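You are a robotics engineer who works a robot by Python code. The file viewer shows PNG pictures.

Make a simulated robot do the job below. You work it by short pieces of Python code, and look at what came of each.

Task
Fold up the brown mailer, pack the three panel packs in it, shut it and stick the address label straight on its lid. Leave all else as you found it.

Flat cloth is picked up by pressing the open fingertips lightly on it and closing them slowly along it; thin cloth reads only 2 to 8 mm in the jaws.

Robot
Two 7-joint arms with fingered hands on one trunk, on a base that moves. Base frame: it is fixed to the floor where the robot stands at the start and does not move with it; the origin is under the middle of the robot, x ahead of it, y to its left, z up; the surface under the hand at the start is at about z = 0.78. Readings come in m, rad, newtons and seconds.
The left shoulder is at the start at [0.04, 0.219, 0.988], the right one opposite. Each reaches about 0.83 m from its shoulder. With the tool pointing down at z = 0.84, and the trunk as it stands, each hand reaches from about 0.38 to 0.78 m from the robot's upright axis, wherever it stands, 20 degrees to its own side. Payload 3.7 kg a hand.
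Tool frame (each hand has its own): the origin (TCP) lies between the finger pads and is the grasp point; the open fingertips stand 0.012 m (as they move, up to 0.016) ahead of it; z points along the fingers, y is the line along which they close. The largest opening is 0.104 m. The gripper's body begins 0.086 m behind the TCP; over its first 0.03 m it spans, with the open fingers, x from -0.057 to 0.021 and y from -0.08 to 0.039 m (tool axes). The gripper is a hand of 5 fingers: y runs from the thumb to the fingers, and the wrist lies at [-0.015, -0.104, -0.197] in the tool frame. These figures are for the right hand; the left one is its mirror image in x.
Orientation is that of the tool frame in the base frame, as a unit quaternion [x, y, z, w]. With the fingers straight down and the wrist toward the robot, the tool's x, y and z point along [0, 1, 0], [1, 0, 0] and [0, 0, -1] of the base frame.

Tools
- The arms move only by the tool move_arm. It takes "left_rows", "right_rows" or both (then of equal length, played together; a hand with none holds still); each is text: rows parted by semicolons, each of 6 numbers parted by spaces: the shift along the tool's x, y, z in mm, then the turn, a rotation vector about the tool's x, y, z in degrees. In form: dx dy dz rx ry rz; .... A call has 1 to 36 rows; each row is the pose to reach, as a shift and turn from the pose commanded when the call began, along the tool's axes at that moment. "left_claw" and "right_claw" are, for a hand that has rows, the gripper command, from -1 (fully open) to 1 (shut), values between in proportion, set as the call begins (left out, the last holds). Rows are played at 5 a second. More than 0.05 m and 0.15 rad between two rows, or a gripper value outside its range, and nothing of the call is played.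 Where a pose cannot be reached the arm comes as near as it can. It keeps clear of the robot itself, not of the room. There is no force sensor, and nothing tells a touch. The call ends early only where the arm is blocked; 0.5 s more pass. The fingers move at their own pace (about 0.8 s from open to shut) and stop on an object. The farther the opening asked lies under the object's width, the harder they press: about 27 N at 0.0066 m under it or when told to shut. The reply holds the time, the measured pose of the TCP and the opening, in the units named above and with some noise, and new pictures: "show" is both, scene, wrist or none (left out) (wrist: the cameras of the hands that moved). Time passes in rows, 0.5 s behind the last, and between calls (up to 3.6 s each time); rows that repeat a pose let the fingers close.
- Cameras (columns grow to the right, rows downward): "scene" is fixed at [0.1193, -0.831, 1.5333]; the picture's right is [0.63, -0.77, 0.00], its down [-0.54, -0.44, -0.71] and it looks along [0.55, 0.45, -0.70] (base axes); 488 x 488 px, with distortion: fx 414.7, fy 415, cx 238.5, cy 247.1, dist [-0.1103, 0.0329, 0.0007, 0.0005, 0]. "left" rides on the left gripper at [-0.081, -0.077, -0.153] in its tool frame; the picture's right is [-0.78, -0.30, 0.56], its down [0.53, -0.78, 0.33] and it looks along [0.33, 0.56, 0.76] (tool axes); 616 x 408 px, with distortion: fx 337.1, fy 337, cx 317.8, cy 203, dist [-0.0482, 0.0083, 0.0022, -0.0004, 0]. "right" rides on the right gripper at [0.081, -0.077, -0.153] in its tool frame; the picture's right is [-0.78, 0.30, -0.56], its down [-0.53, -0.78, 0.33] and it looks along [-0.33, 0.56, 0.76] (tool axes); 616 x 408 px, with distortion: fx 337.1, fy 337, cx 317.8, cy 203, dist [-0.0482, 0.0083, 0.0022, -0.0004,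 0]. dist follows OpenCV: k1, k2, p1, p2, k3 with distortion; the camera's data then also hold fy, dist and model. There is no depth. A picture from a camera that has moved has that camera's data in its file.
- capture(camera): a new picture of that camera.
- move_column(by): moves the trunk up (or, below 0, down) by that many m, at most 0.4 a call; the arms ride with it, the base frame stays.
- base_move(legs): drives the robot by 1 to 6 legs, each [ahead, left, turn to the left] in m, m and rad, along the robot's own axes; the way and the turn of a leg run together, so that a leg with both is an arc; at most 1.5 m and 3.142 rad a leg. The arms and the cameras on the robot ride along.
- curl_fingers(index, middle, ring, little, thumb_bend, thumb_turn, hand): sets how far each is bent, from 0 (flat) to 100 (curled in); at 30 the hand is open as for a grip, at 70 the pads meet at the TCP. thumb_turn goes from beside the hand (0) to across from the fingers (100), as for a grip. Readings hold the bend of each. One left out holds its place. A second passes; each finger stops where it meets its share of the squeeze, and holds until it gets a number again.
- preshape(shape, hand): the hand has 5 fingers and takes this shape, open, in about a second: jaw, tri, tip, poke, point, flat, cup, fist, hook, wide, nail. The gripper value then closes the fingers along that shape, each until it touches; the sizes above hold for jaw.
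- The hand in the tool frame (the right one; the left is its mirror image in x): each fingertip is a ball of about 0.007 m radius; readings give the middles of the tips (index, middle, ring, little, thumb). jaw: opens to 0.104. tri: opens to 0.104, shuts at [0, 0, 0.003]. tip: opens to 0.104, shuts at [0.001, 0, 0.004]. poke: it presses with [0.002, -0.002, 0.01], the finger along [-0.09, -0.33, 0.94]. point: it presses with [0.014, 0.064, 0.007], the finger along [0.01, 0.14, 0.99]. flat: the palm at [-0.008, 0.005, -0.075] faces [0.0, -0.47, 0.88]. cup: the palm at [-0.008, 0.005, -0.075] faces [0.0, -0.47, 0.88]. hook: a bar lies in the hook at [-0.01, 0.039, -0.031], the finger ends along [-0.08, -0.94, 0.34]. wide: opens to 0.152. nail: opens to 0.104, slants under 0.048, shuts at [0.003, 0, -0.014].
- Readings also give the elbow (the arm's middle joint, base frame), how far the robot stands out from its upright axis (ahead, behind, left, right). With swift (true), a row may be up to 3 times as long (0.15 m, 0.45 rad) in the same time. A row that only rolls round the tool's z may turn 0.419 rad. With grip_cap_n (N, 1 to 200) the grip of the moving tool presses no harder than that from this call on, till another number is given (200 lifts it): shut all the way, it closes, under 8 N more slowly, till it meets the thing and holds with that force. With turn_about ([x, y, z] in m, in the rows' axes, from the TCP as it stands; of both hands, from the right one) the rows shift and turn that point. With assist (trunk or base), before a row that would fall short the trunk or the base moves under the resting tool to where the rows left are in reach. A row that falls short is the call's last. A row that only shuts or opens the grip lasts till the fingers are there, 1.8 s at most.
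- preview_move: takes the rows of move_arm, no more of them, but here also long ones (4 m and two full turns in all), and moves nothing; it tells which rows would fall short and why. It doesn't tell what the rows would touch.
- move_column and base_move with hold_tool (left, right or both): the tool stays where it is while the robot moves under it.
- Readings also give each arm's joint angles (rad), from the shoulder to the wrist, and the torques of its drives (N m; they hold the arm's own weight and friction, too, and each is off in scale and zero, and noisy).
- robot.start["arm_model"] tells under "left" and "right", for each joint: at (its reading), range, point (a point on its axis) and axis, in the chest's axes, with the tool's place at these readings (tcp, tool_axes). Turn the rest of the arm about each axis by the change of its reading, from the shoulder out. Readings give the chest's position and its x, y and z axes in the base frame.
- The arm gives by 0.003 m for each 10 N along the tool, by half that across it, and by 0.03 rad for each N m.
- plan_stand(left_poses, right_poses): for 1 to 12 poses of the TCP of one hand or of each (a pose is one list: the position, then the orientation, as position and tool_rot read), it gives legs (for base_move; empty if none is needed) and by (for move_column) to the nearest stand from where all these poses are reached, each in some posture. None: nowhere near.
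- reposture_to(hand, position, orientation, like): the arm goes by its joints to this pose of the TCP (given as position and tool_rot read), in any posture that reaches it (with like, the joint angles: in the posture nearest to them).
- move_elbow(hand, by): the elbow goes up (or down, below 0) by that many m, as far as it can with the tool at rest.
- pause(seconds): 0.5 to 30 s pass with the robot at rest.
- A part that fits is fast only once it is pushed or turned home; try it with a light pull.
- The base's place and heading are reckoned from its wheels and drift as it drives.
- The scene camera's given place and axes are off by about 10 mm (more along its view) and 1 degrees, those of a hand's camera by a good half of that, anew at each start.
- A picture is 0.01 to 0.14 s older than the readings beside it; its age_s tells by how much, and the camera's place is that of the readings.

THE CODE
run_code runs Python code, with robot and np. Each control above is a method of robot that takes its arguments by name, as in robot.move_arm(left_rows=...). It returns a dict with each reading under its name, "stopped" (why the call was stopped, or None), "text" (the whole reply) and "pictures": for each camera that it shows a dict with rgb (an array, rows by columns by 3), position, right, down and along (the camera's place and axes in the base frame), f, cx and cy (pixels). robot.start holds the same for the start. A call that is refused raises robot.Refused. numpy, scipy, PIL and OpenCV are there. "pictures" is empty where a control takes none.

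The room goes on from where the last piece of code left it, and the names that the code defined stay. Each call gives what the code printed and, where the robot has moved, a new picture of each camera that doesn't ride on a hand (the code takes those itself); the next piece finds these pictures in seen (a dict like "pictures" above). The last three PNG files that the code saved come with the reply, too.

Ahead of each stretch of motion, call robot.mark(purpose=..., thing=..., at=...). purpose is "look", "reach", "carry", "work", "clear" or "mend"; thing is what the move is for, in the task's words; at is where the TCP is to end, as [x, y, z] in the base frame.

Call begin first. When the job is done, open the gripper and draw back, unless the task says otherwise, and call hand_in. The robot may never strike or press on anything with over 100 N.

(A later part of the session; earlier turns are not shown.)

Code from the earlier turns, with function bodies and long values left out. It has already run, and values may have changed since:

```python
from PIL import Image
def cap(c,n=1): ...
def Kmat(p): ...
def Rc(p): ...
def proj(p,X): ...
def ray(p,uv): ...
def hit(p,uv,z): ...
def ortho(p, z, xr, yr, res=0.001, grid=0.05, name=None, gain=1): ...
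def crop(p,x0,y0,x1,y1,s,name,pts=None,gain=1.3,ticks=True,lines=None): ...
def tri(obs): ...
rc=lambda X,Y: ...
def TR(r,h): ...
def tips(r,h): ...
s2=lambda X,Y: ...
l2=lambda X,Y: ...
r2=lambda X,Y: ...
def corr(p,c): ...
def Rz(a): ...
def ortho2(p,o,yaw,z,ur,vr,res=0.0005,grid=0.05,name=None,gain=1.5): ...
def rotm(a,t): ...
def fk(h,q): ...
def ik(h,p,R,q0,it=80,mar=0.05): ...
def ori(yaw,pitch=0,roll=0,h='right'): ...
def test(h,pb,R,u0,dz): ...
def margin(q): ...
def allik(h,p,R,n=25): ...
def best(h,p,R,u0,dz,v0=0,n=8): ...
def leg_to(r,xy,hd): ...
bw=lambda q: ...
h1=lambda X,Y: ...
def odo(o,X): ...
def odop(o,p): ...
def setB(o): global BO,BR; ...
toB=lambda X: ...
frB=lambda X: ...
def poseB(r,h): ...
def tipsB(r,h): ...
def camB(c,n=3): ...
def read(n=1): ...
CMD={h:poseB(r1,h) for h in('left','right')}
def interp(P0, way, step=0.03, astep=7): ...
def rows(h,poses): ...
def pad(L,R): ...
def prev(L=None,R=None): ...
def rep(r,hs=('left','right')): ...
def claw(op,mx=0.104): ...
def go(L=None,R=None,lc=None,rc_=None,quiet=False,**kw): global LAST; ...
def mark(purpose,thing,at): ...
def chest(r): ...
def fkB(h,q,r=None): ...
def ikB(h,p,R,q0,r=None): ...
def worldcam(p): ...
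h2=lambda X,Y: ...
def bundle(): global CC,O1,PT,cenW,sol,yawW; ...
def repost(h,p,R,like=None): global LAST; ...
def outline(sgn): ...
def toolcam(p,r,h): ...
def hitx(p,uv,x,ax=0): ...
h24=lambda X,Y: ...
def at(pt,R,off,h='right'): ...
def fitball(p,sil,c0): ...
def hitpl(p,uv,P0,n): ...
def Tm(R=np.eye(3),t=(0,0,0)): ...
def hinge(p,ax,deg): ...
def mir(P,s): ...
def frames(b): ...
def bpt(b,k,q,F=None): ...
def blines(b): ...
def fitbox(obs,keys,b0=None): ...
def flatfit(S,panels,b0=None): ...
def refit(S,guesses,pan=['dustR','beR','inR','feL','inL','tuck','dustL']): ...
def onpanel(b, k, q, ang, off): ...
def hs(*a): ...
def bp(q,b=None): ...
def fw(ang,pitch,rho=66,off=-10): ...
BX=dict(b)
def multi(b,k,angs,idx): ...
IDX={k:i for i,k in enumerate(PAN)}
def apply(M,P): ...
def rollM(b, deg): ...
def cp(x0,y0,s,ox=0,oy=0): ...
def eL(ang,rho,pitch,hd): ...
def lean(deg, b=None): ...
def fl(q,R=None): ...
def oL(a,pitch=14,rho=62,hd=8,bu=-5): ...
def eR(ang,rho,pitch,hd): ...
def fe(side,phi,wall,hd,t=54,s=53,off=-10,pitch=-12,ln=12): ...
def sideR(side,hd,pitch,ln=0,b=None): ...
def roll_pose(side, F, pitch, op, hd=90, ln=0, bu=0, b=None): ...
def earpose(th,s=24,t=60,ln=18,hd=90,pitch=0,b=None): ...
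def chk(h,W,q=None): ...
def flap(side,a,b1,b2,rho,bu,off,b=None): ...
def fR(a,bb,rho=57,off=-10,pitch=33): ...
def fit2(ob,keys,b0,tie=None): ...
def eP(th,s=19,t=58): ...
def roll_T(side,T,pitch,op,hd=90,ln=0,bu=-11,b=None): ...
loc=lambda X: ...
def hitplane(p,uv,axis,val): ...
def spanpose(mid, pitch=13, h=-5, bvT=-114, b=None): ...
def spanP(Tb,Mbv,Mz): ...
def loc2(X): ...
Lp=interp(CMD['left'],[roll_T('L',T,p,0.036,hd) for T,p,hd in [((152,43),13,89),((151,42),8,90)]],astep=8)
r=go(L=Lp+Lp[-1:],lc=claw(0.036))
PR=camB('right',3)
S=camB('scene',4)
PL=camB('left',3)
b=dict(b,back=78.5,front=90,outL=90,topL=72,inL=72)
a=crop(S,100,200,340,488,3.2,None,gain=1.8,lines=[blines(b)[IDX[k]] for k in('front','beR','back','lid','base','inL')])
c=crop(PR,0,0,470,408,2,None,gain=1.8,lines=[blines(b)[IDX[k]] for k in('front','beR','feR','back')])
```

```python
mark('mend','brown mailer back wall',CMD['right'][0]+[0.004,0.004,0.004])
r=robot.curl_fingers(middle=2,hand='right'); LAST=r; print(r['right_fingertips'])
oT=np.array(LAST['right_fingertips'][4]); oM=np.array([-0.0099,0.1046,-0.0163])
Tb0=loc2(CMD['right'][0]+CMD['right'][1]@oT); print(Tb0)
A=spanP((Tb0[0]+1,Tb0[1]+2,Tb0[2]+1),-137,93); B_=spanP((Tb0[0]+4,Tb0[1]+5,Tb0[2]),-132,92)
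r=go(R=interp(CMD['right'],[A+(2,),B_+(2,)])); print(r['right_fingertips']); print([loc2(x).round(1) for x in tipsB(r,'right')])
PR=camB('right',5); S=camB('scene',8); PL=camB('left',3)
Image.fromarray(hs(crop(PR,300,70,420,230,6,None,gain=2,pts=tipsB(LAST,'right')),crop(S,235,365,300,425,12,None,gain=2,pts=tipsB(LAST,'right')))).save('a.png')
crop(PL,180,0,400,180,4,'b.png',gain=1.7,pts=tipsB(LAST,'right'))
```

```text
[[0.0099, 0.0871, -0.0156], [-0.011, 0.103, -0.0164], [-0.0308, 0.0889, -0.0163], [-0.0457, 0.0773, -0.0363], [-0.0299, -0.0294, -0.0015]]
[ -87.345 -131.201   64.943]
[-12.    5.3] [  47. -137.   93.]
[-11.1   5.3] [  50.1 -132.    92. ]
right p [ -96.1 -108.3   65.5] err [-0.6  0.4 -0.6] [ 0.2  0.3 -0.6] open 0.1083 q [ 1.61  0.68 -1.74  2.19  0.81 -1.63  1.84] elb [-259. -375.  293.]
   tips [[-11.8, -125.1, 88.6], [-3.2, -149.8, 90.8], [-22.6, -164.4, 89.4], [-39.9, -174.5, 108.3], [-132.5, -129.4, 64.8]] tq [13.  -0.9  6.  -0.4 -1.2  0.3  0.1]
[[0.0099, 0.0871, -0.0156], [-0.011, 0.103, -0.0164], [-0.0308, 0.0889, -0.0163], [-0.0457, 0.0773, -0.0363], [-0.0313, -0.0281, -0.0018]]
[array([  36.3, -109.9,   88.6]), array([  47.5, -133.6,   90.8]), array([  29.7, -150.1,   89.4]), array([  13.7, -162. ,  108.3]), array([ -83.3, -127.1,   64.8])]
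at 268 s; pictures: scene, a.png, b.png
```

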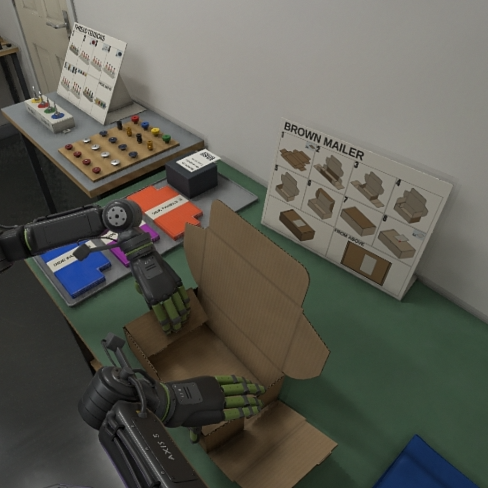

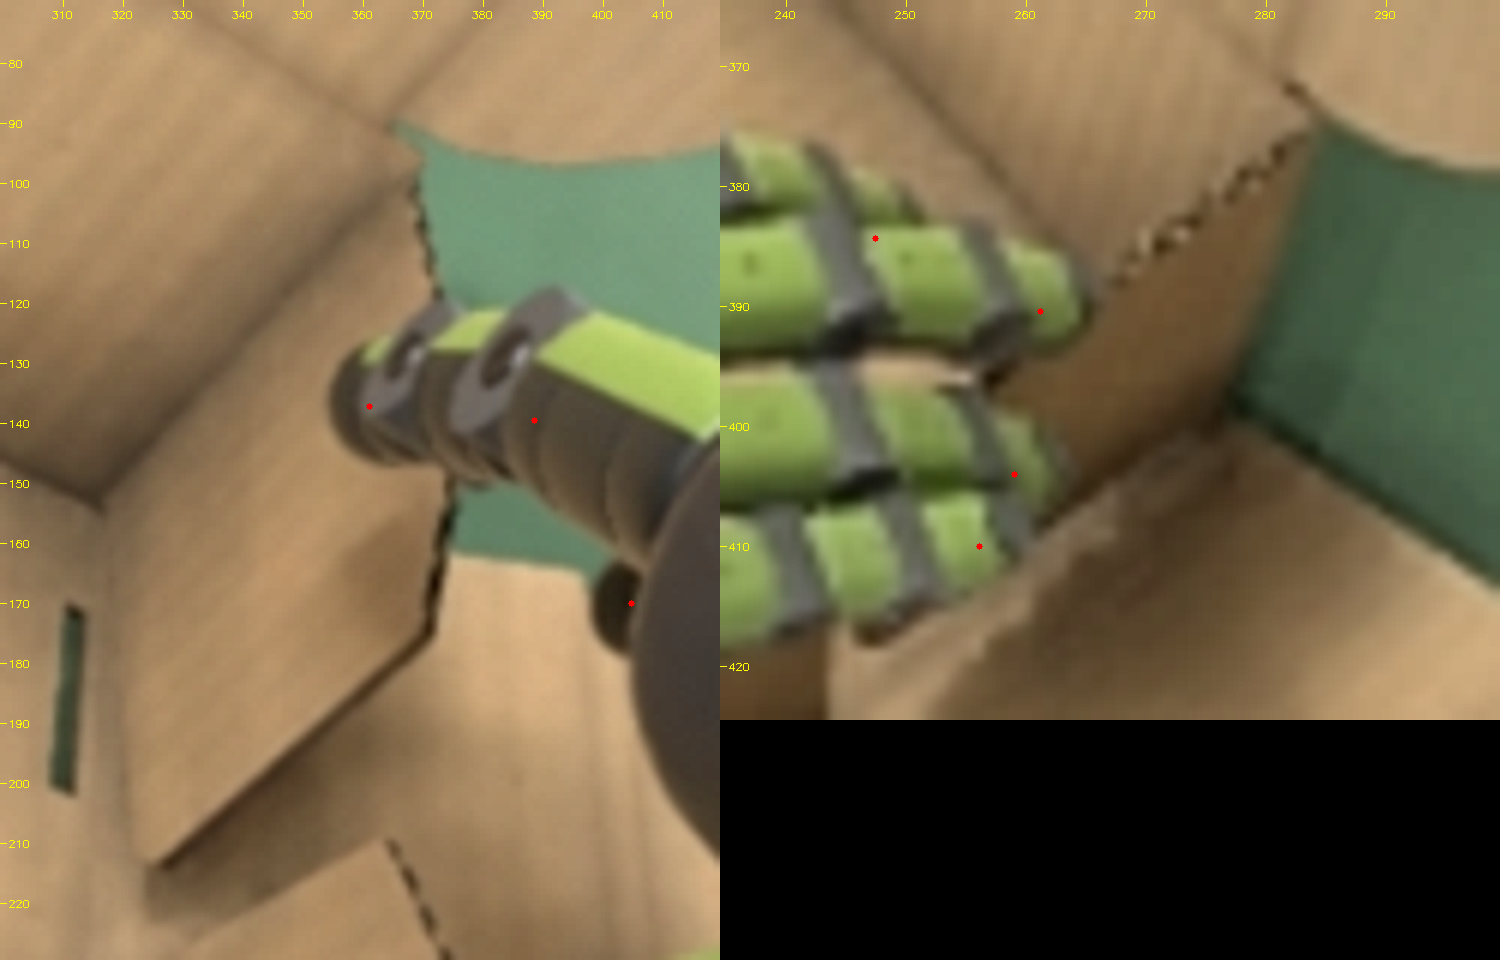

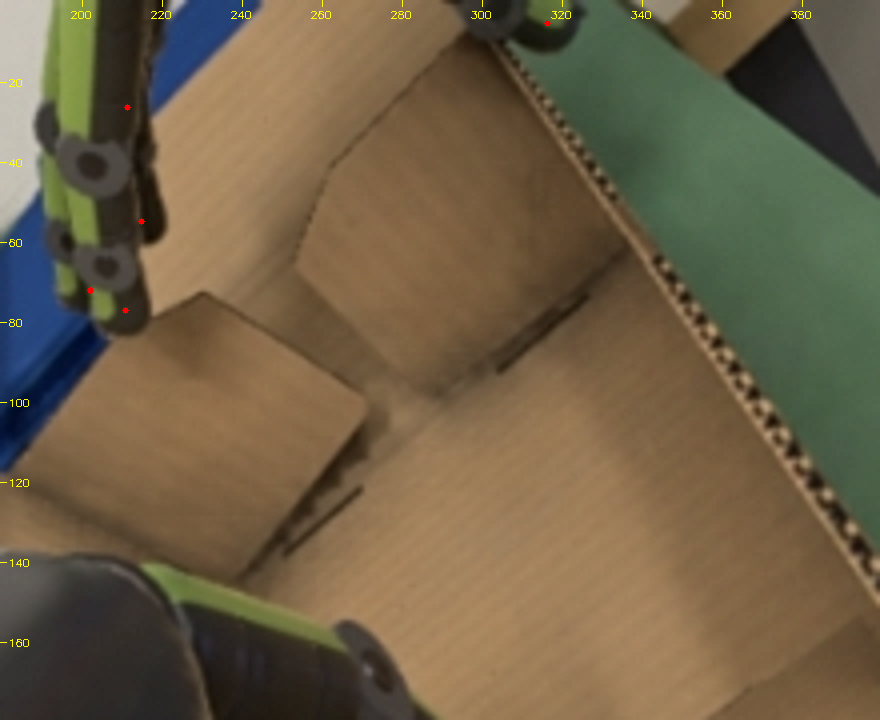

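```python
def plane(p,uvs):
    d=ray(p,uvs); n=np.linalg.svd(d)[2][-1]; return n,n@p['position']
F=tipsB(LAST,'right')[1]
for dR,dS in [((0,0),(0,0)),((-1.5,0),(-0.5,1.2))]:
    n1,c1=plane(PR,np.array([(369.0,102),(372.3,117)])+dR); n2,c2=plane(S,np.array([(283,375.5),(275,382.3),(268,388)])+dS)
    ex=Rz(np.radians(BX['yaw']))[:,0]
    for du in (0,8,30):
        X=np.linalg.solve(np.array([n1,n2,ex]),[c1,c2,ex@F+du/1000]); print(du,(loc2(X)-loc2(F)).round(1),loc2(X).round(1))
for o in [[(PR,(371.5,175)),(PL,(230.5,72.5))],[(PR,(326,213.5)),(PL,(271.5,100)),(S,(246.5,418))],[(PR,(369,98)),(S,(284.3,374.5))],[(PR,(310.5,170)),(PL,(251,138))],[(PR,(310,201.5)),(PL,(270,121.5))]]:
    X,res=tri(o); print(loc2(X).round(1),res)
```

```text
0 [  0.   -0.8 -10.4] [  47.5 -134.3   80.4]
8 [  8.    0.1 -11.2] [  55.5 -133.5   79.6]
30 [ 30.    2.5 -13.3] [  77.5 -131.    77.4]
0 [  0.   -1.3 -12.1] [  47.5 -134.8   78.7]
8 [  8.   -0.4 -12.9] [  55.5 -133.9   77.9]
30 [ 30.    2.1 -15.1] [  77.5 -131.5   75.6]
[  28.3 -136.    70.2] [array([-0.6,  0.8]), array([-0.7, -0.1])]
[  18.  -133.    18.1] [array([-2.2,  0.2]), array([-1.2, -0.8]), array([0.2, 0.4])]
[ 104.3 -128.9   75.2] [array([-0.1, -1.2]), array([-0.1,  0.5])]
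[  68.8 -125.5    0.2] [array([-0.5,  0.8]), array([-0.8, -0. ])]
[  38.1 -130.6   -2.1] [array([-0.3,  0.4]), array([-0.4,  0. ])]
at 268 s; pictures: none, as the robot has not moved
```

```python
oT=np.array(LAST['right_fingertips'][4]); oM=np.array(LAST['right_fingertips'][1])
Tb0=loc2(CMD['right'][0]+CMD['right'][1]@oT)
D=spanP(Tb0,-135.3,84.5)
Lq=roll_T('L',(151,45),20,0.05,89)
r=go(R=interp(CMD['right'],[D+(2,)]),L=interp(CMD['left'],[Lq+(2,)]),lc=claw(0.05)); print([loc2(x).round(1) for x in tipsB(r,'right')]); print([loc2(x).round(1) for x in tipsB(r,'left')])
PR=camB('right',4); S=camB('scene',8); PL=camB('left',3)
Image.fromarray(hs(crop(PR,300,70,420,230,6,None,gain=2,pts=tipsB(LAST,'right')),crop(S,235,365,300,425,12,None,gain=2,pts=tipsB(LAST,'right')))).save('a.png')
crop(PL,180,0,400,180,4,'b.png',gain=1.7,pts=tipsB(LAST,'right'))
```

```text
[-12.1   2. ] [  49.5 -135.3   84.5]
left p [-33.2 110.   58.3] err [ 0.4 -0.6 -0.9] [ 0.2 -0.2  0. ] open 0.0504 q [ 1.05  0.56 -0.9   1.3   1.92 -1.32 -1.14] elb [-261.  404.  158.]
   tips [[-41.6, 75.7, 66.1], [-25.6, 73.2, 68.3], [-8.5, 77.3, 70.4], [7.5, 79.7, 80.9], [-31.2, 133.2, 46.2]] tq [14.5  2.   3.2  3.8  1.2  0.2 -0.2]
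right p [ -95.2 -107.8   63.8] err [-0.   1.5 -0.7] [ 0.2 -0.1 -0.5] open 0.0941 q [ 1.61  0.69 -1.72  2.16  0.87 -1.61  1.82] elb [-262. -376.  289.]
   tips [[-10.1, -126.3, 82.6], [-1.8, -151.2, 83.8], [-21.5, -165.4, 83.2], [-38.0, -175.7, 102.7], [-118.0, -129.7, 66.2]] tq [13.4 -0.5  5.7 -0.2 -1.  -0.   0.1]
[array([  38.1, -110.9,   82.6]), array([  49. , -134.8,   83.8]), array([  30.9, -151. ,   83.2]), array([  15.7, -163. ,  102.7]), array([ -68.8, -125.8,   66.2])]
[array([-14.8,  86.6,  66.1]), array([ 1.5, 85.8, 68.3]), array([17.9, 91.7, 70.4]), array([33.6, 95.8, 80.9]), array([-10.5, 144.8,  46.2])]
at 270 s; pictures: scene, a.png, b.png
```

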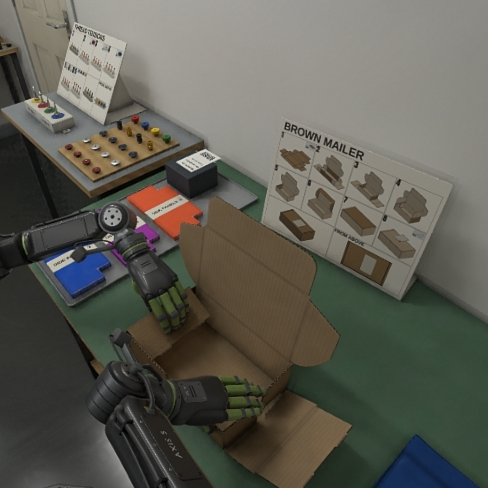

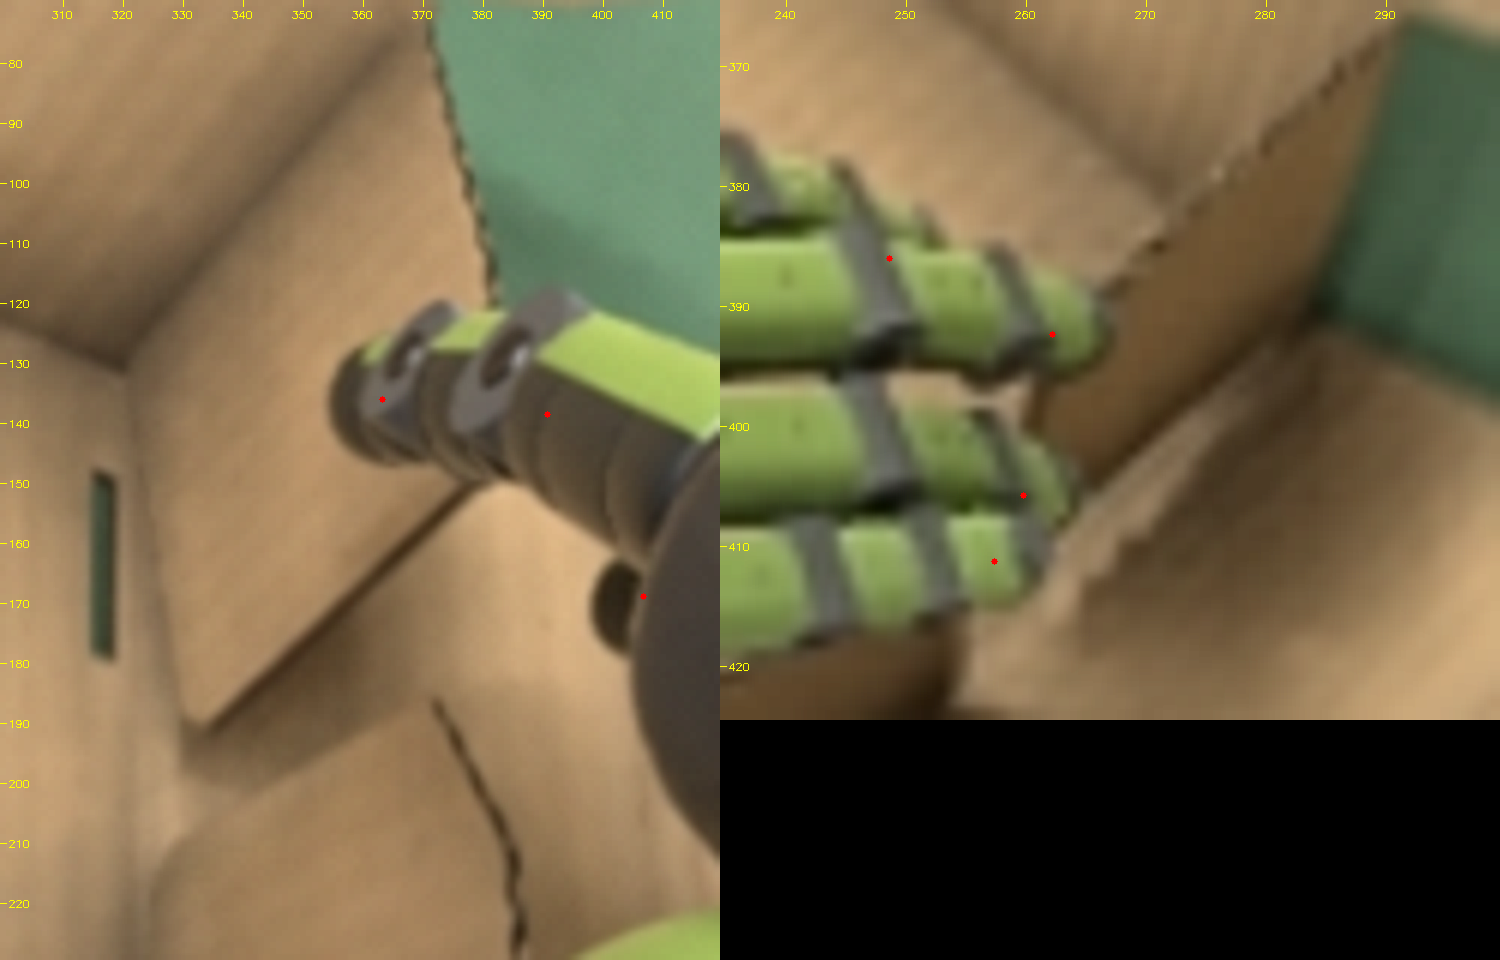

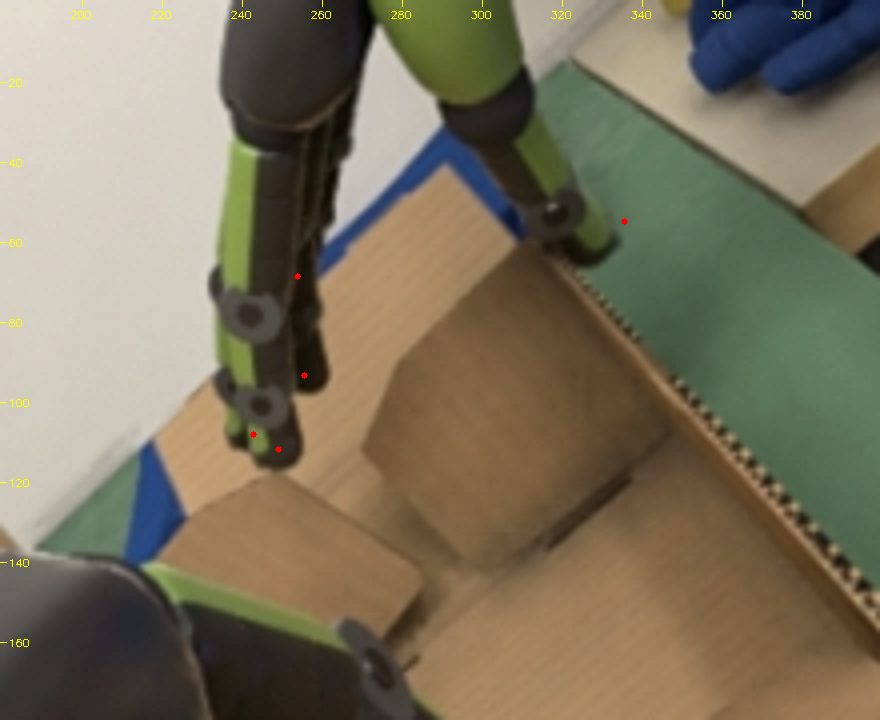

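```python
p0,R0=CMD['right']
Rn=ori(BX['yaw']+2,6)
mark('mend','brown mailer front and back walls',p0+[0.02,0,0.045])
r=go(R=interp(CMD['right'],[(p0+[0,0,0.02],R0,1),(p0+[0.015,-0.003,0.046],Rn,2)]),rc_=-1)
r=robot.preshape(shape='jaw',hand='right'); LAST=r
r=robot.curl_fingers(index=9,middle=7,ring=8,hand='right'); LAST=r; print(r['right_fingertips'],r['right_bend']); rep(r)
PR=camB('right',4); S=camB('scene',6); PL=camB('left',3)
b=dict(b,u=-22,v=-14,yaw=2,back=78,front=79,topL=60,inL=60)
a=crop(S,100,180,380,488,3,None,gain=1.8,lines=blines(b)); c=crop(PR,0,0,470,408,2,None,gain=1.8)
Image.fromarray(hs(a,c)).save('a.png'); crop(PL,180,0,540,360,2.8,'b.png',gain=1.6)
```

```text
right p [ -79.4 -112.7  110.6] err [ 0.8 -0.4  0.1] [ 0.2  0.1 -0.3] open 0.1517 q [ 1.7   0.8  -1.68  2.19  0.88 -1.44  1.53] elb [-283. -401.  317.]
   tips [[2.6, -113.7, 134.3], [-0.2, -130.1, 132.1], [-0.6, -147.3, 136.6], [-10.3, -162.6, 154.6], [-164.3, -106.0, 117.9]] tq [12.4 -0.2  5.4 -0.8 -0.7  0.1  0. ]
[[0.0094, 0.0824, -0.0097], [-0.0118, 0.0935, -0.0094], [-0.031, 0.0889, -0.0147], [-0.0426, 0.0572, -0.02], [-0.0003, -0.0597, 0.0008]] [12.0, 9.0, 7.0, 31.0, 33.0, 100.0]
left p [-33.5 109.6  58.4] err [ 0.  -1.  -0.8] [ 0.1 -0.1 -0. ] open 0.0457 q [ 1.05  0.56 -0.9   1.3   1.93 -1.32 -1.14] elb [-266.  403.  161.]
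   tips [[-42.6, 77.7, 65.5], [-25.1, 78.7, 66.5], [-8.9, 77.0, 70.5], [7.2, 79.4, 81.0], [-31.5, 133.1, 47.5]] tq [14.4  3.   3.3  2.9  0.8  0.3 -0.2]
right p [ -78.9 -112.4  110.3] err [ 1.3 -0.1 -0.2] [ 0.1  0.2 -0.2] open 0.1271 q [ 1.7   0.8  -1.68  2.19  0.88 -1.44  1.53] elb [-284. -401.  316.]
   tips [[2.6, -109.2, 128.3], [12.0, -131.2, 129.1], [5.4, -150.0, 133.9], [-27.4, -159.1, 136.0], [-138.1, -108.2, 103.5]] tq [12.8 -0.8  5.9 -0.5 -0.9  0.1  0.1]
at 274 s; pictures: scene, a.png, b.png
```

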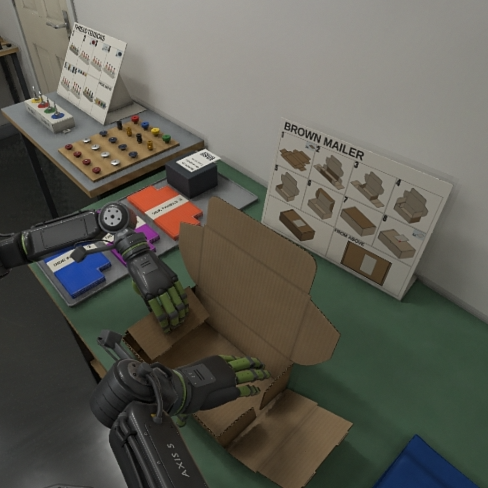

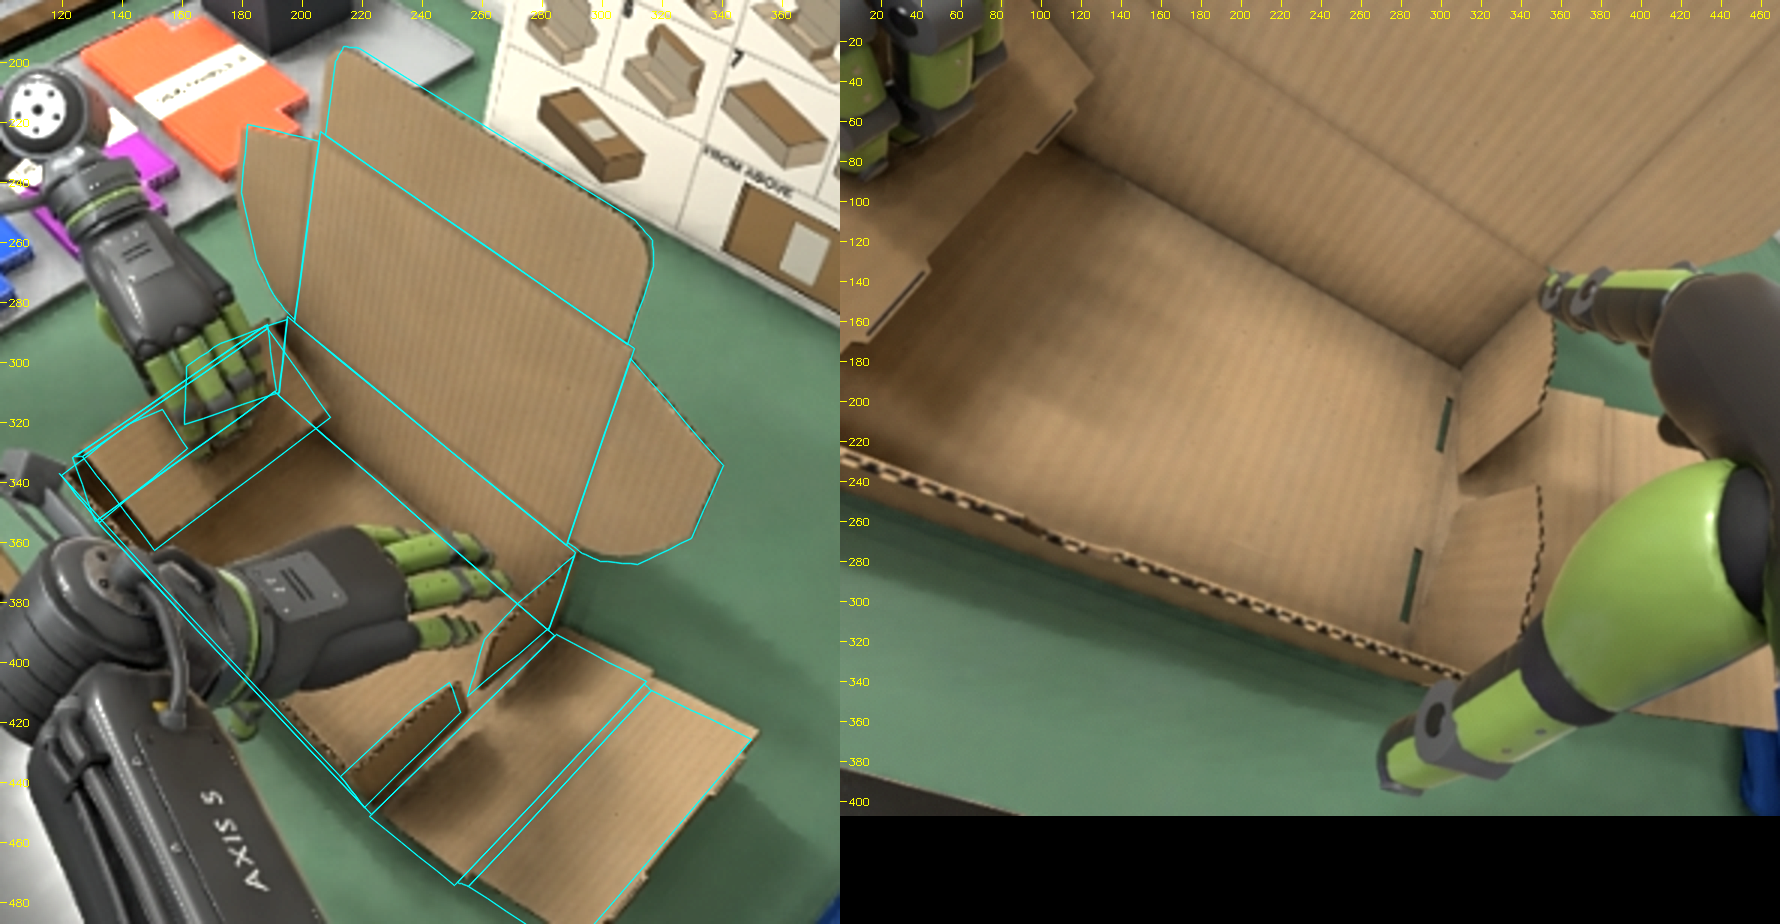

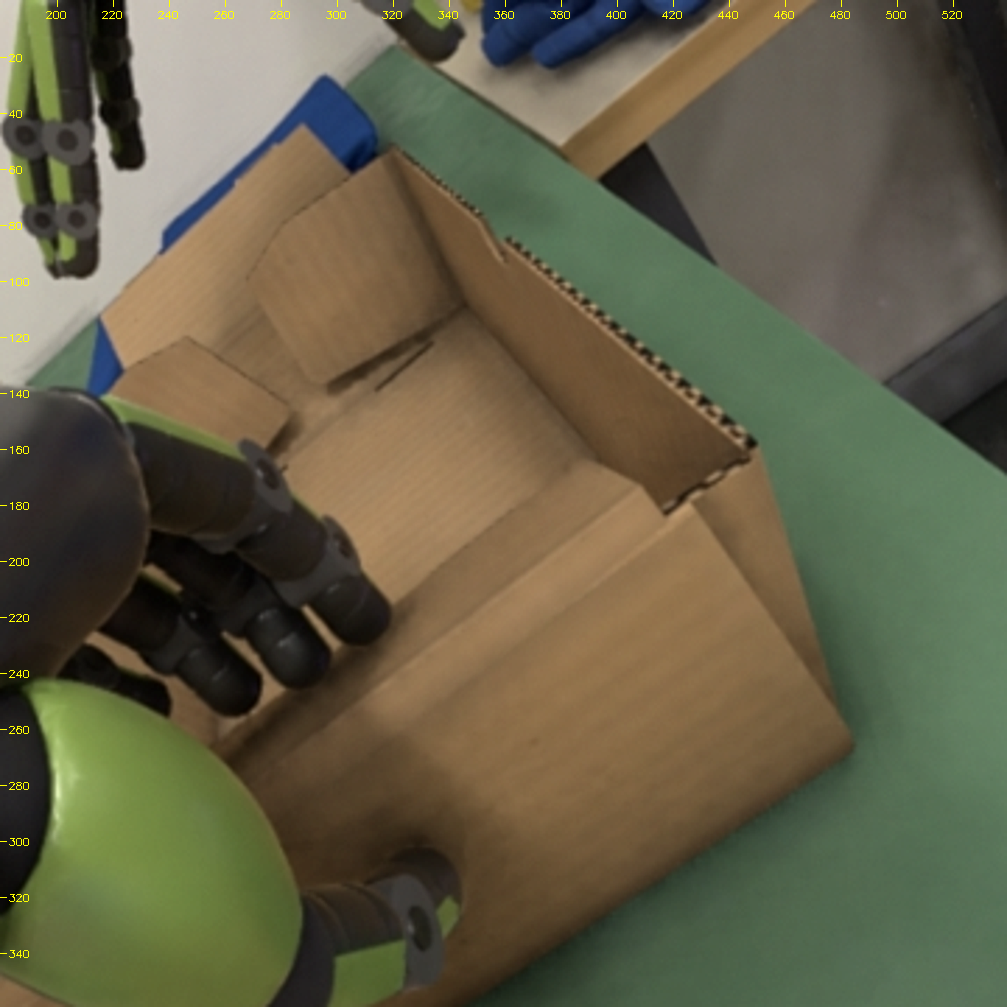

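```python
fa=cp(100,180,3); ra=cp(0,0,2,840); lb=cp(180,0,2.8)
ob=[(PR,'base',(60,-131.3),ra(1450,398)),(PR,'base',(26.3,-131.3),ra(1439,451)),(PR,'base',(-26.3,-131.3),ra(1418,549)),(PR,'base',(-60,-131.3),ra(1405,623)),(PR,'base',(80.5,-133),ra(1460,369)),(PR,'beR',(84,-212),ra(1461,474)),(PR,'feR',(-141,-212),ra(1537,486)),(PR,'beR',(141,-212),ra(1541,410)),(PR,'inL',(75.5,298),ra(1092,77))]
ob+=[(S,'dustR',(286,-196),fa(724,465)),(S,'inR',(75.5,-298),fa(759,732)),(S,'outR',(82,-215),fa(654,670)),(S,'back',(158.5,134),fa(288,318)),(S,'back',(158.5,-134),fa(577,553)),(S,'front',(-158.5,-134),fa(342,778)),(S,'dustL',(286,196),fa(247,124)),(S,'inL',(-75.5,298),fa(156,541))]
ob+=[(PL,'front',(-158.5,134),lb(746,452)),(PL,'outL',(-82,139),lb(852,746)),(PL,'front',(-158.5,-134),lb(389,150)),(PL,'base',(-26.3,-131.3),lb(376,390)),(PL,'base',(-60,-131.3),lb(432,342))]
b=fit2(ob,['u','v','yaw','back','lid','front','outR','beR','feR','topL'],dict(b,outL=89),{'inL':'topL'})
BX.update({k:b[k] for k in ('u','v','yaw','back','lid','front','outR','beR','feR')}); yb=BX['yaw']
print([loc2(x).round(1) for x in tipsB(LAST,'left')])
oT=np.array([-0.0003,-0.0597,0.0008]); oM=np.array([-0.0112,0.096,-0.0112])
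A=spanP((-117,-122,88),-135,112); B_=spanP((-116,-122,66),-135,94); C=spanP((-104,-122,64),-135,92); D=spanP((-97.5,-122,64),-135,92)
Rp=interp(CMD['right'],[A+(2,),B_+(2,),C+(2,)]); Rp+=[C]*2+interp(C,[D+(2,)])
LQ=CMD['left']; LD=(LQ[0]+[0,0,-0.009],LQ[1])
Lp=[LQ]*6+interp(LQ,[LD+(2,)])
prev(Lp,Rp)
```

```text
{'u': -17.8, 'v': -14.7, 'yaw': 2.5, 'back': 78.2, 'lid': 0.4, 'front': 78.1, 'outR': 25.6, 'beR': 88.7, 'feR': 86.9, 'topL': 60.6} res [-0.4, 0.1, -0.7, 0.4, -0.6, 0.1, -2.0, -0.4, -1.0, 0.4, -0.5, 2.7, 0.6, -2.0, -0.0, -0.0, 0.8, 6.9, 0.0, -0.9, -0.2, -0.3, -0.5, 1.6, 0.6, -1.3, 1.2, -2.0, 1.8, -2.1, -0.8, -0.1, 0.9, 1.9, -0.2, -4.9, -0.4, 0.9, -0.0, -3.9, -0.6, 0.4, 0.5, -0.3]
[array([-20.7,  93.4,  65.5]), array([-3.1, 93.6, 66.5]), array([13. , 91.1, 70.5]), array([29.2, 92.9, 81. ]), array([ -7.1, 148.2,  47.5])]
[-0.8  4.4] [  37.1 -135.   112. ]
[-0.8  5.9] [  37.5 -135.    94. ]
[-0.8  5.9] [  49.5 -135.    92. ]
[-0.8  5.9] [  56. -135.   92.]
every row is in reach
left fingertips at the last pose, as now bent (base frame): [[0.406, -0.404, 0.84], [0.423, -0.407, 0.841], [0.439, -0.411, 0.844], [0.454, -0.411, 0.856], [0.424, -0.352, 0.822]]
right fingertips at the last pose, as now bent (base frame): [[0.448, -0.619, 0.872], [0.457, -0.64, 0.872], [0.449, -0.659, 0.878], [0.416, -0.668, 0.88], [0.307, -0.612, 0.847]]
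at 274 s; pictures: scene
```

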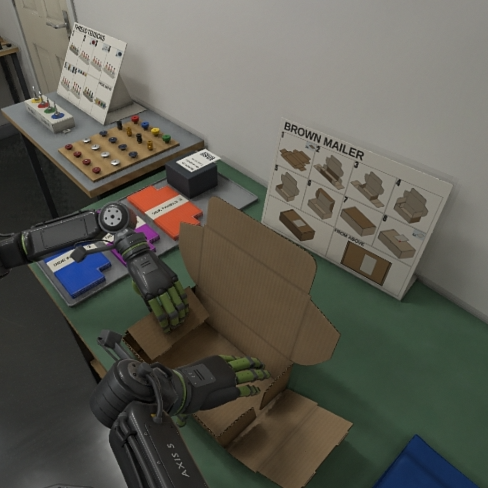

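```python
LD=(LQ[0]+[0,0,-0.014],LQ[1]); Lp=[LQ]*6+interp(LQ,[LD+(2,)])
r=go(L=Lp,R=Rp); print(r['right_fingertips']); print([loc2(x).round(1) for x in tipsB(r,'right')]); print([loc2(x).round(1) for x in tipsB(r,'left')])
PR=camB('right',5); S=camB('scene',8); PL=camB('left',3)
b=dict(b,front=87)
Image.fromarray(hs(crop(PR,280,70,420,400,3,None,gain=2,pts=tipsB(LAST,'right'),lines=[blines(b)[IDX[k]] for k in('front','beR','base')]),crop(S,240,350,305,415,12,None,gain=2,pts=tipsB(LAST,'right')))).save('a.png')
crop(PL,180,0,500,260,3.5,'b.png',gain=1.7,pts=tipsB(LAST,'right'),lines=[blines(b)[IDX[k]] for k in('front','beR')])
```

```text
left p [-32.8 107.6  51.4] err [ 0.7 -3.   6.2] [-1.  -0.4  0.1] open 0.0469 q [ 1.03  0.55 -0.89  1.28  1.94 -1.32 -1.18] elb [-264.  403.  154.]
   tips [[-42.0, 75.8, 59.0], [-25.1, 75.3, 60.0], [-8.2, 75.2, 64.3], [7.8, 77.8, 74.8], [-30.8, 130.9, 40.1]] tq [ 8.7  5.3 -0.2  0.4 -2.  -0.4 -0.3]
right p [ -50.7 -137.8   70. ] err [-0.1  0.9 -0.9] [ 0.1  0.5 -0.5] open 0.1336 q [ 1.62  0.88 -1.74  2.08  0.81 -1.21  1.36] elb [-295. -418.  293.]
   tips [[35.3, -126.0, 92.6], [44.1, -147.1, 90.2], [37.1, -166.9, 93.1], [5.3, -179.2, 95.3], [-111.4, -139.1, 63.4]] tq [12.9 -0.8  6.  -0.6 -0.8  0.3  0. ]
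[[0.0099, 0.0879, -0.0143], [-0.0114, 0.096, -0.0111], [-0.031, 0.0889, -0.0147], [-0.0426, 0.0572, -0.02], [0.0, -0.0611, 0.0009]]
[array([  48.1, -113.6,   92.6]), array([  56. , -135.1,   90.2]), array([  48.2, -154.5,   93.1]), array([  15.9, -165.4,   95.3]), array([ -98.9, -120.2,   63.4])]
[array([-20.1,  91.5,  59. ]), array([-3.3, 90.2, 60. ]), array([13.6, 89.3, 64.3]), array([29.7, 91.3, 74.8]), array([ -6.5, 146. ,  40.1])]
at 277 s; pictures: scene, a.png, b.png
```

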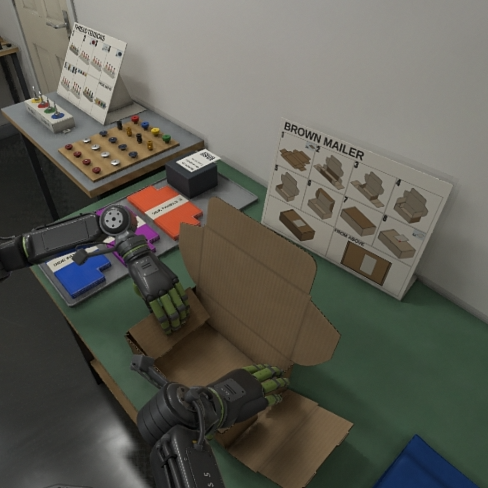

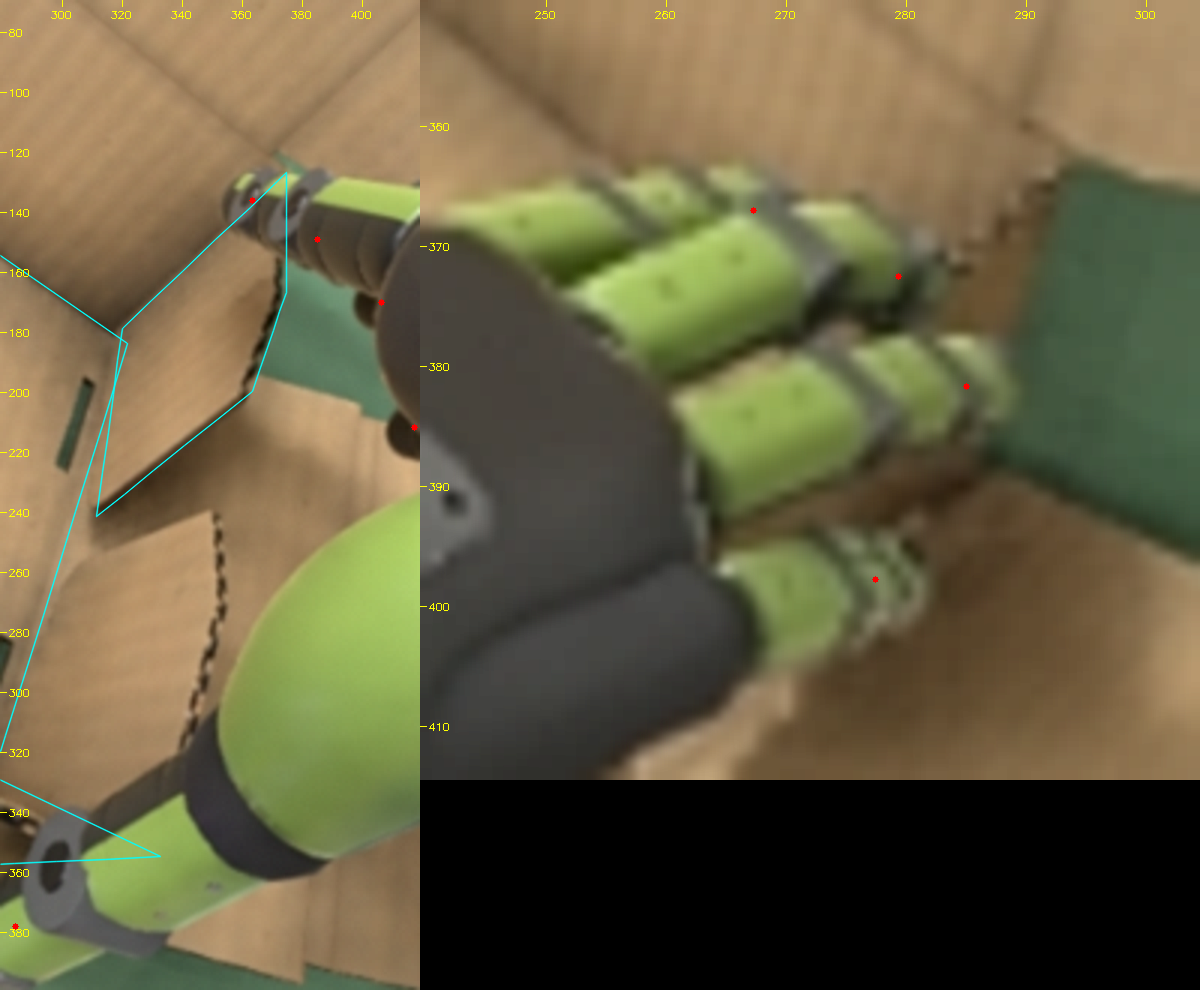

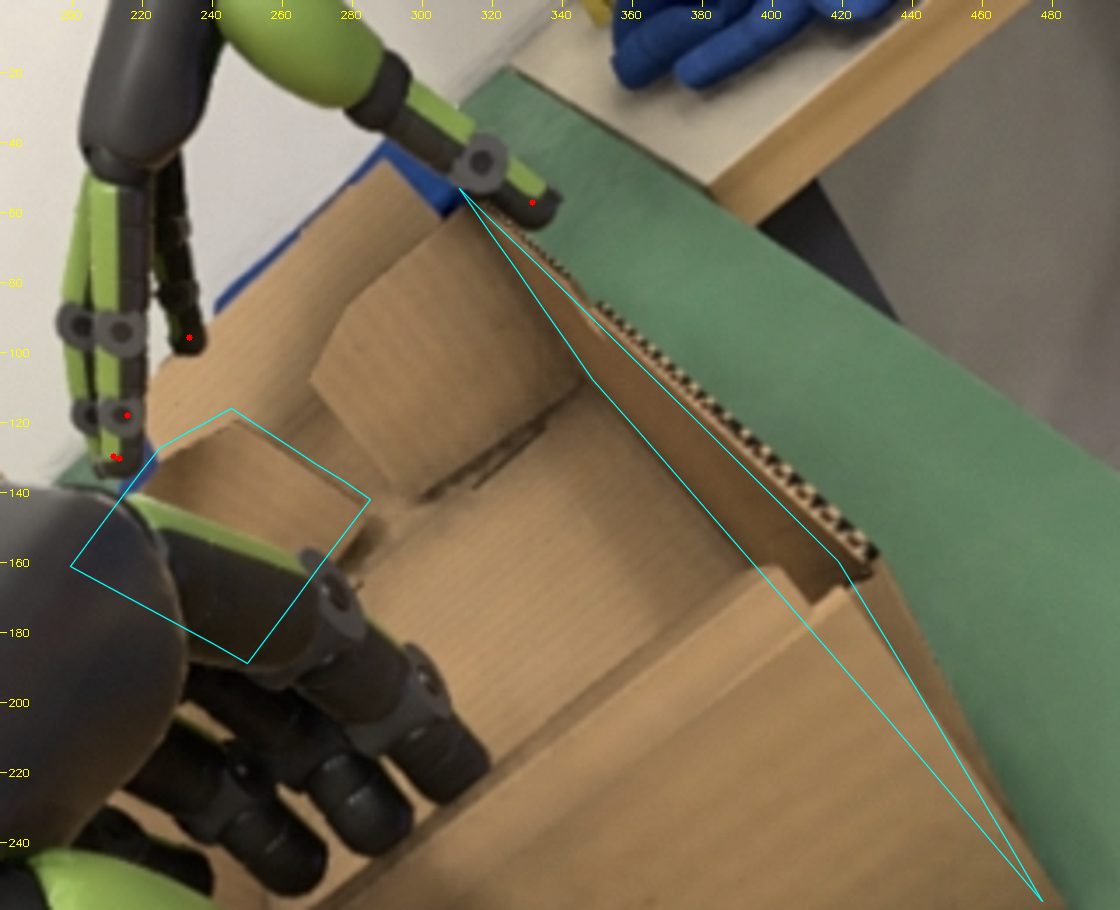

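```python
F=tipsB(LAST,'right')[1]
crop(PR,340,110,400,210,10,'a.png',gain=2,pts=tipsB(LAST,'right'))
ex=Rz(np.radians(BX['yaw']))[:,0]
for dR in (0,-1.5):
  n1,c1=plane(PR,np.array([(372.3,157),(371.5,167)])+(dR,0))
  for z in (76,78,80):
    X=np.linalg.solve(np.array([n1,[0,0,1],ex]),[c1,z/1000,ex@F-0.005]); print(dR,z,(loc2(X)-loc2(F)).round(1))
  n2,c2=plane(S,np.array([(291.5,364.5),(284.5,371.5)]))
  X=np.linalg.solve(np.array([n1,n2,ex]),[c1,c2,ex@F]); print('2cam',(loc2(X)-loc2(F)).round(1),loc2(X).round(1))
for o in [[(PR,(361,198.5)),(PL,(246.5,118.5))],[(PR,(371.5,167)),(PL,(226,131))]]:
    X,res=tri(o); print(loc2(X).round(1),res)
print(loc2(PR['position']))
```

```text
0 76 [ -5.   -1.3 -14.2]
0 78 [ -5.    0.4 -12.2]
0 80 [ -5.    2.1 -10.2]
2cam [ -0.   -0.7 -14.1] [  56.  -135.8   76.1]
-1.5 76 [ -5.    0.1 -14.2]
-1.5 78 [ -5.    1.8 -12.2]
-1.5 80 [ -5.    3.5 -10.2]
2cam [  0.   -0.3 -15.3] [  56.  -135.4   74.8]
[  17.9 -135.    72.9] [array([-0.4,  0.6]), array([-0.4, -0.1])]
[  45.6 -135.    78.2] [array([-0.1,  0.1]), array([-0.1, -0. ])]
[-130.486  -36.903  214.5  ]
at 277 s; pictures: a.png
```

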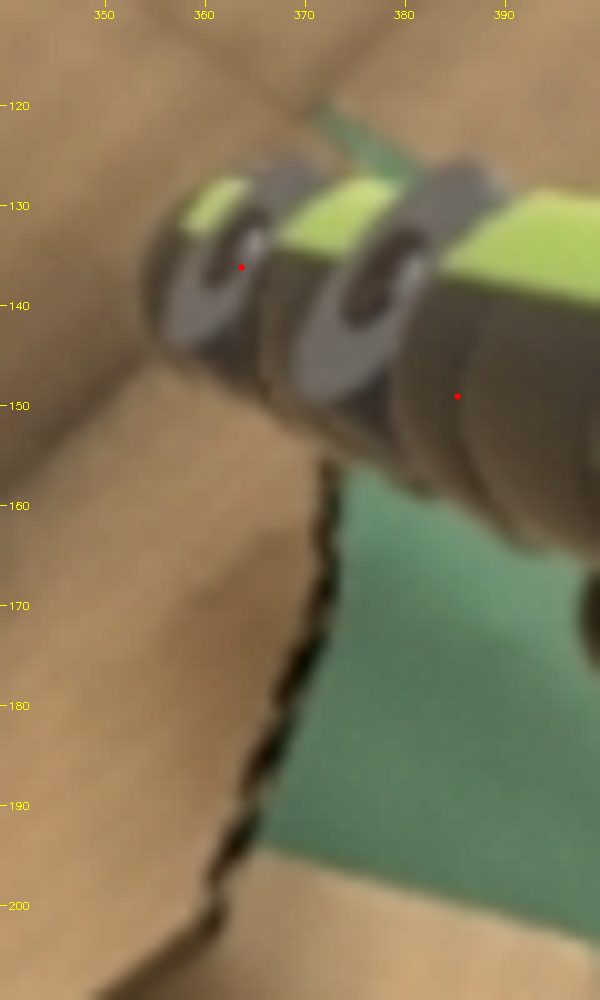

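```python
E=spanP((-94.5,-122,62),-135,82)
Rp=interp(CMD['right'],[E+(3,)]); Lp=[CMD['left']]*3+interp(CMD['left'],[(LQ[0]+[0,0,-0.002],LQ[1],2)])
r=go(L=Lp,R=Rp); print(r['right_fingertips']); print([loc2(x).round(1) for x in tipsB(r,'right')]); print([loc2(x).round(1) for x in tipsB(r,'left')])
PR=camB('right',4); S=camB('scene',4); PL=camB('left',3)
Image.fromarray(hs(crop(PR,280,70,420,400,3,None,gain=2,pts=tipsB(LAST,'right'),lines=[blines(b)[IDX[k]] for k in('front','beR','base')]),crop(PL,180,0,500,260,3.5,None,gain=1.7,pts=tipsB(LAST,'right'),lines=[blines(b)[IDX[k]] for k in('front','beR')]))).save('a.png')
```

```text
[-0.8  3. ] [  60.2 -135.    82. ]
left p [-33.3 106.7  56.8] err [ 0.2 -3.9 -0.4] [-0.1 -0.1 -0.1] open 0.044 q [ 1.04  0.55 -0.89  1.29  1.92 -1.32 -1.15] elb [-261.  404.  158.]
   tips [[-41.2, 77.3, 65.3], [-23.7, 77.1, 64.0], [-8.7, 74.0, 69.0], [7.3, 76.5, 79.4], [-30.7, 131.3, 45.7]] tq [15.4  5.4  3.   3.1  0.6  0.1 -0.1]
right p [ -46.3 -139.3   67.1] err [ 1.  -0.7  1.3] [ 0.1 -0.2 -0.4] open 0.1337 q [ 1.63  0.86 -1.74  2.04  0.87 -1.2   1.32] elb [-296. -413.  296.]
   tips [[40.4, -127.4, 86.3], [49.6, -146.4, 82.7], [42.4, -168.3, 86.7], [10.7, -180.6, 90.2], [-107.2, -140.7, 62.9]] tq [11.4  0.1  5.1 -0.  -0.4  0.1  0.1]
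[[0.0099, 0.0879, -0.0143], [-0.0093, 0.0964, -0.0103], [-0.031, 0.0889, -0.0147], [-0.0426, 0.0572, -0.02], [0.0, -0.0611, 0.0009]]
[array([  53.2, -115.2,   86.3]), array([  61.5, -134.6,   82.7]), array([  53.4, -156.1,   86.7]), array([  21.2, -167.1,   90.2]), array([ -94.9, -122. ,   62.9])]
[array([-19.2,  92.9,  65.3]), array([-1.8, 91.9, 64. ]), array([13. , 88.2, 69. ]), array([29.2, 89.9, 79.4]), array([ -6.5, 146.3,  45.7])]
at 278 s; pictures: scene, a.png
```

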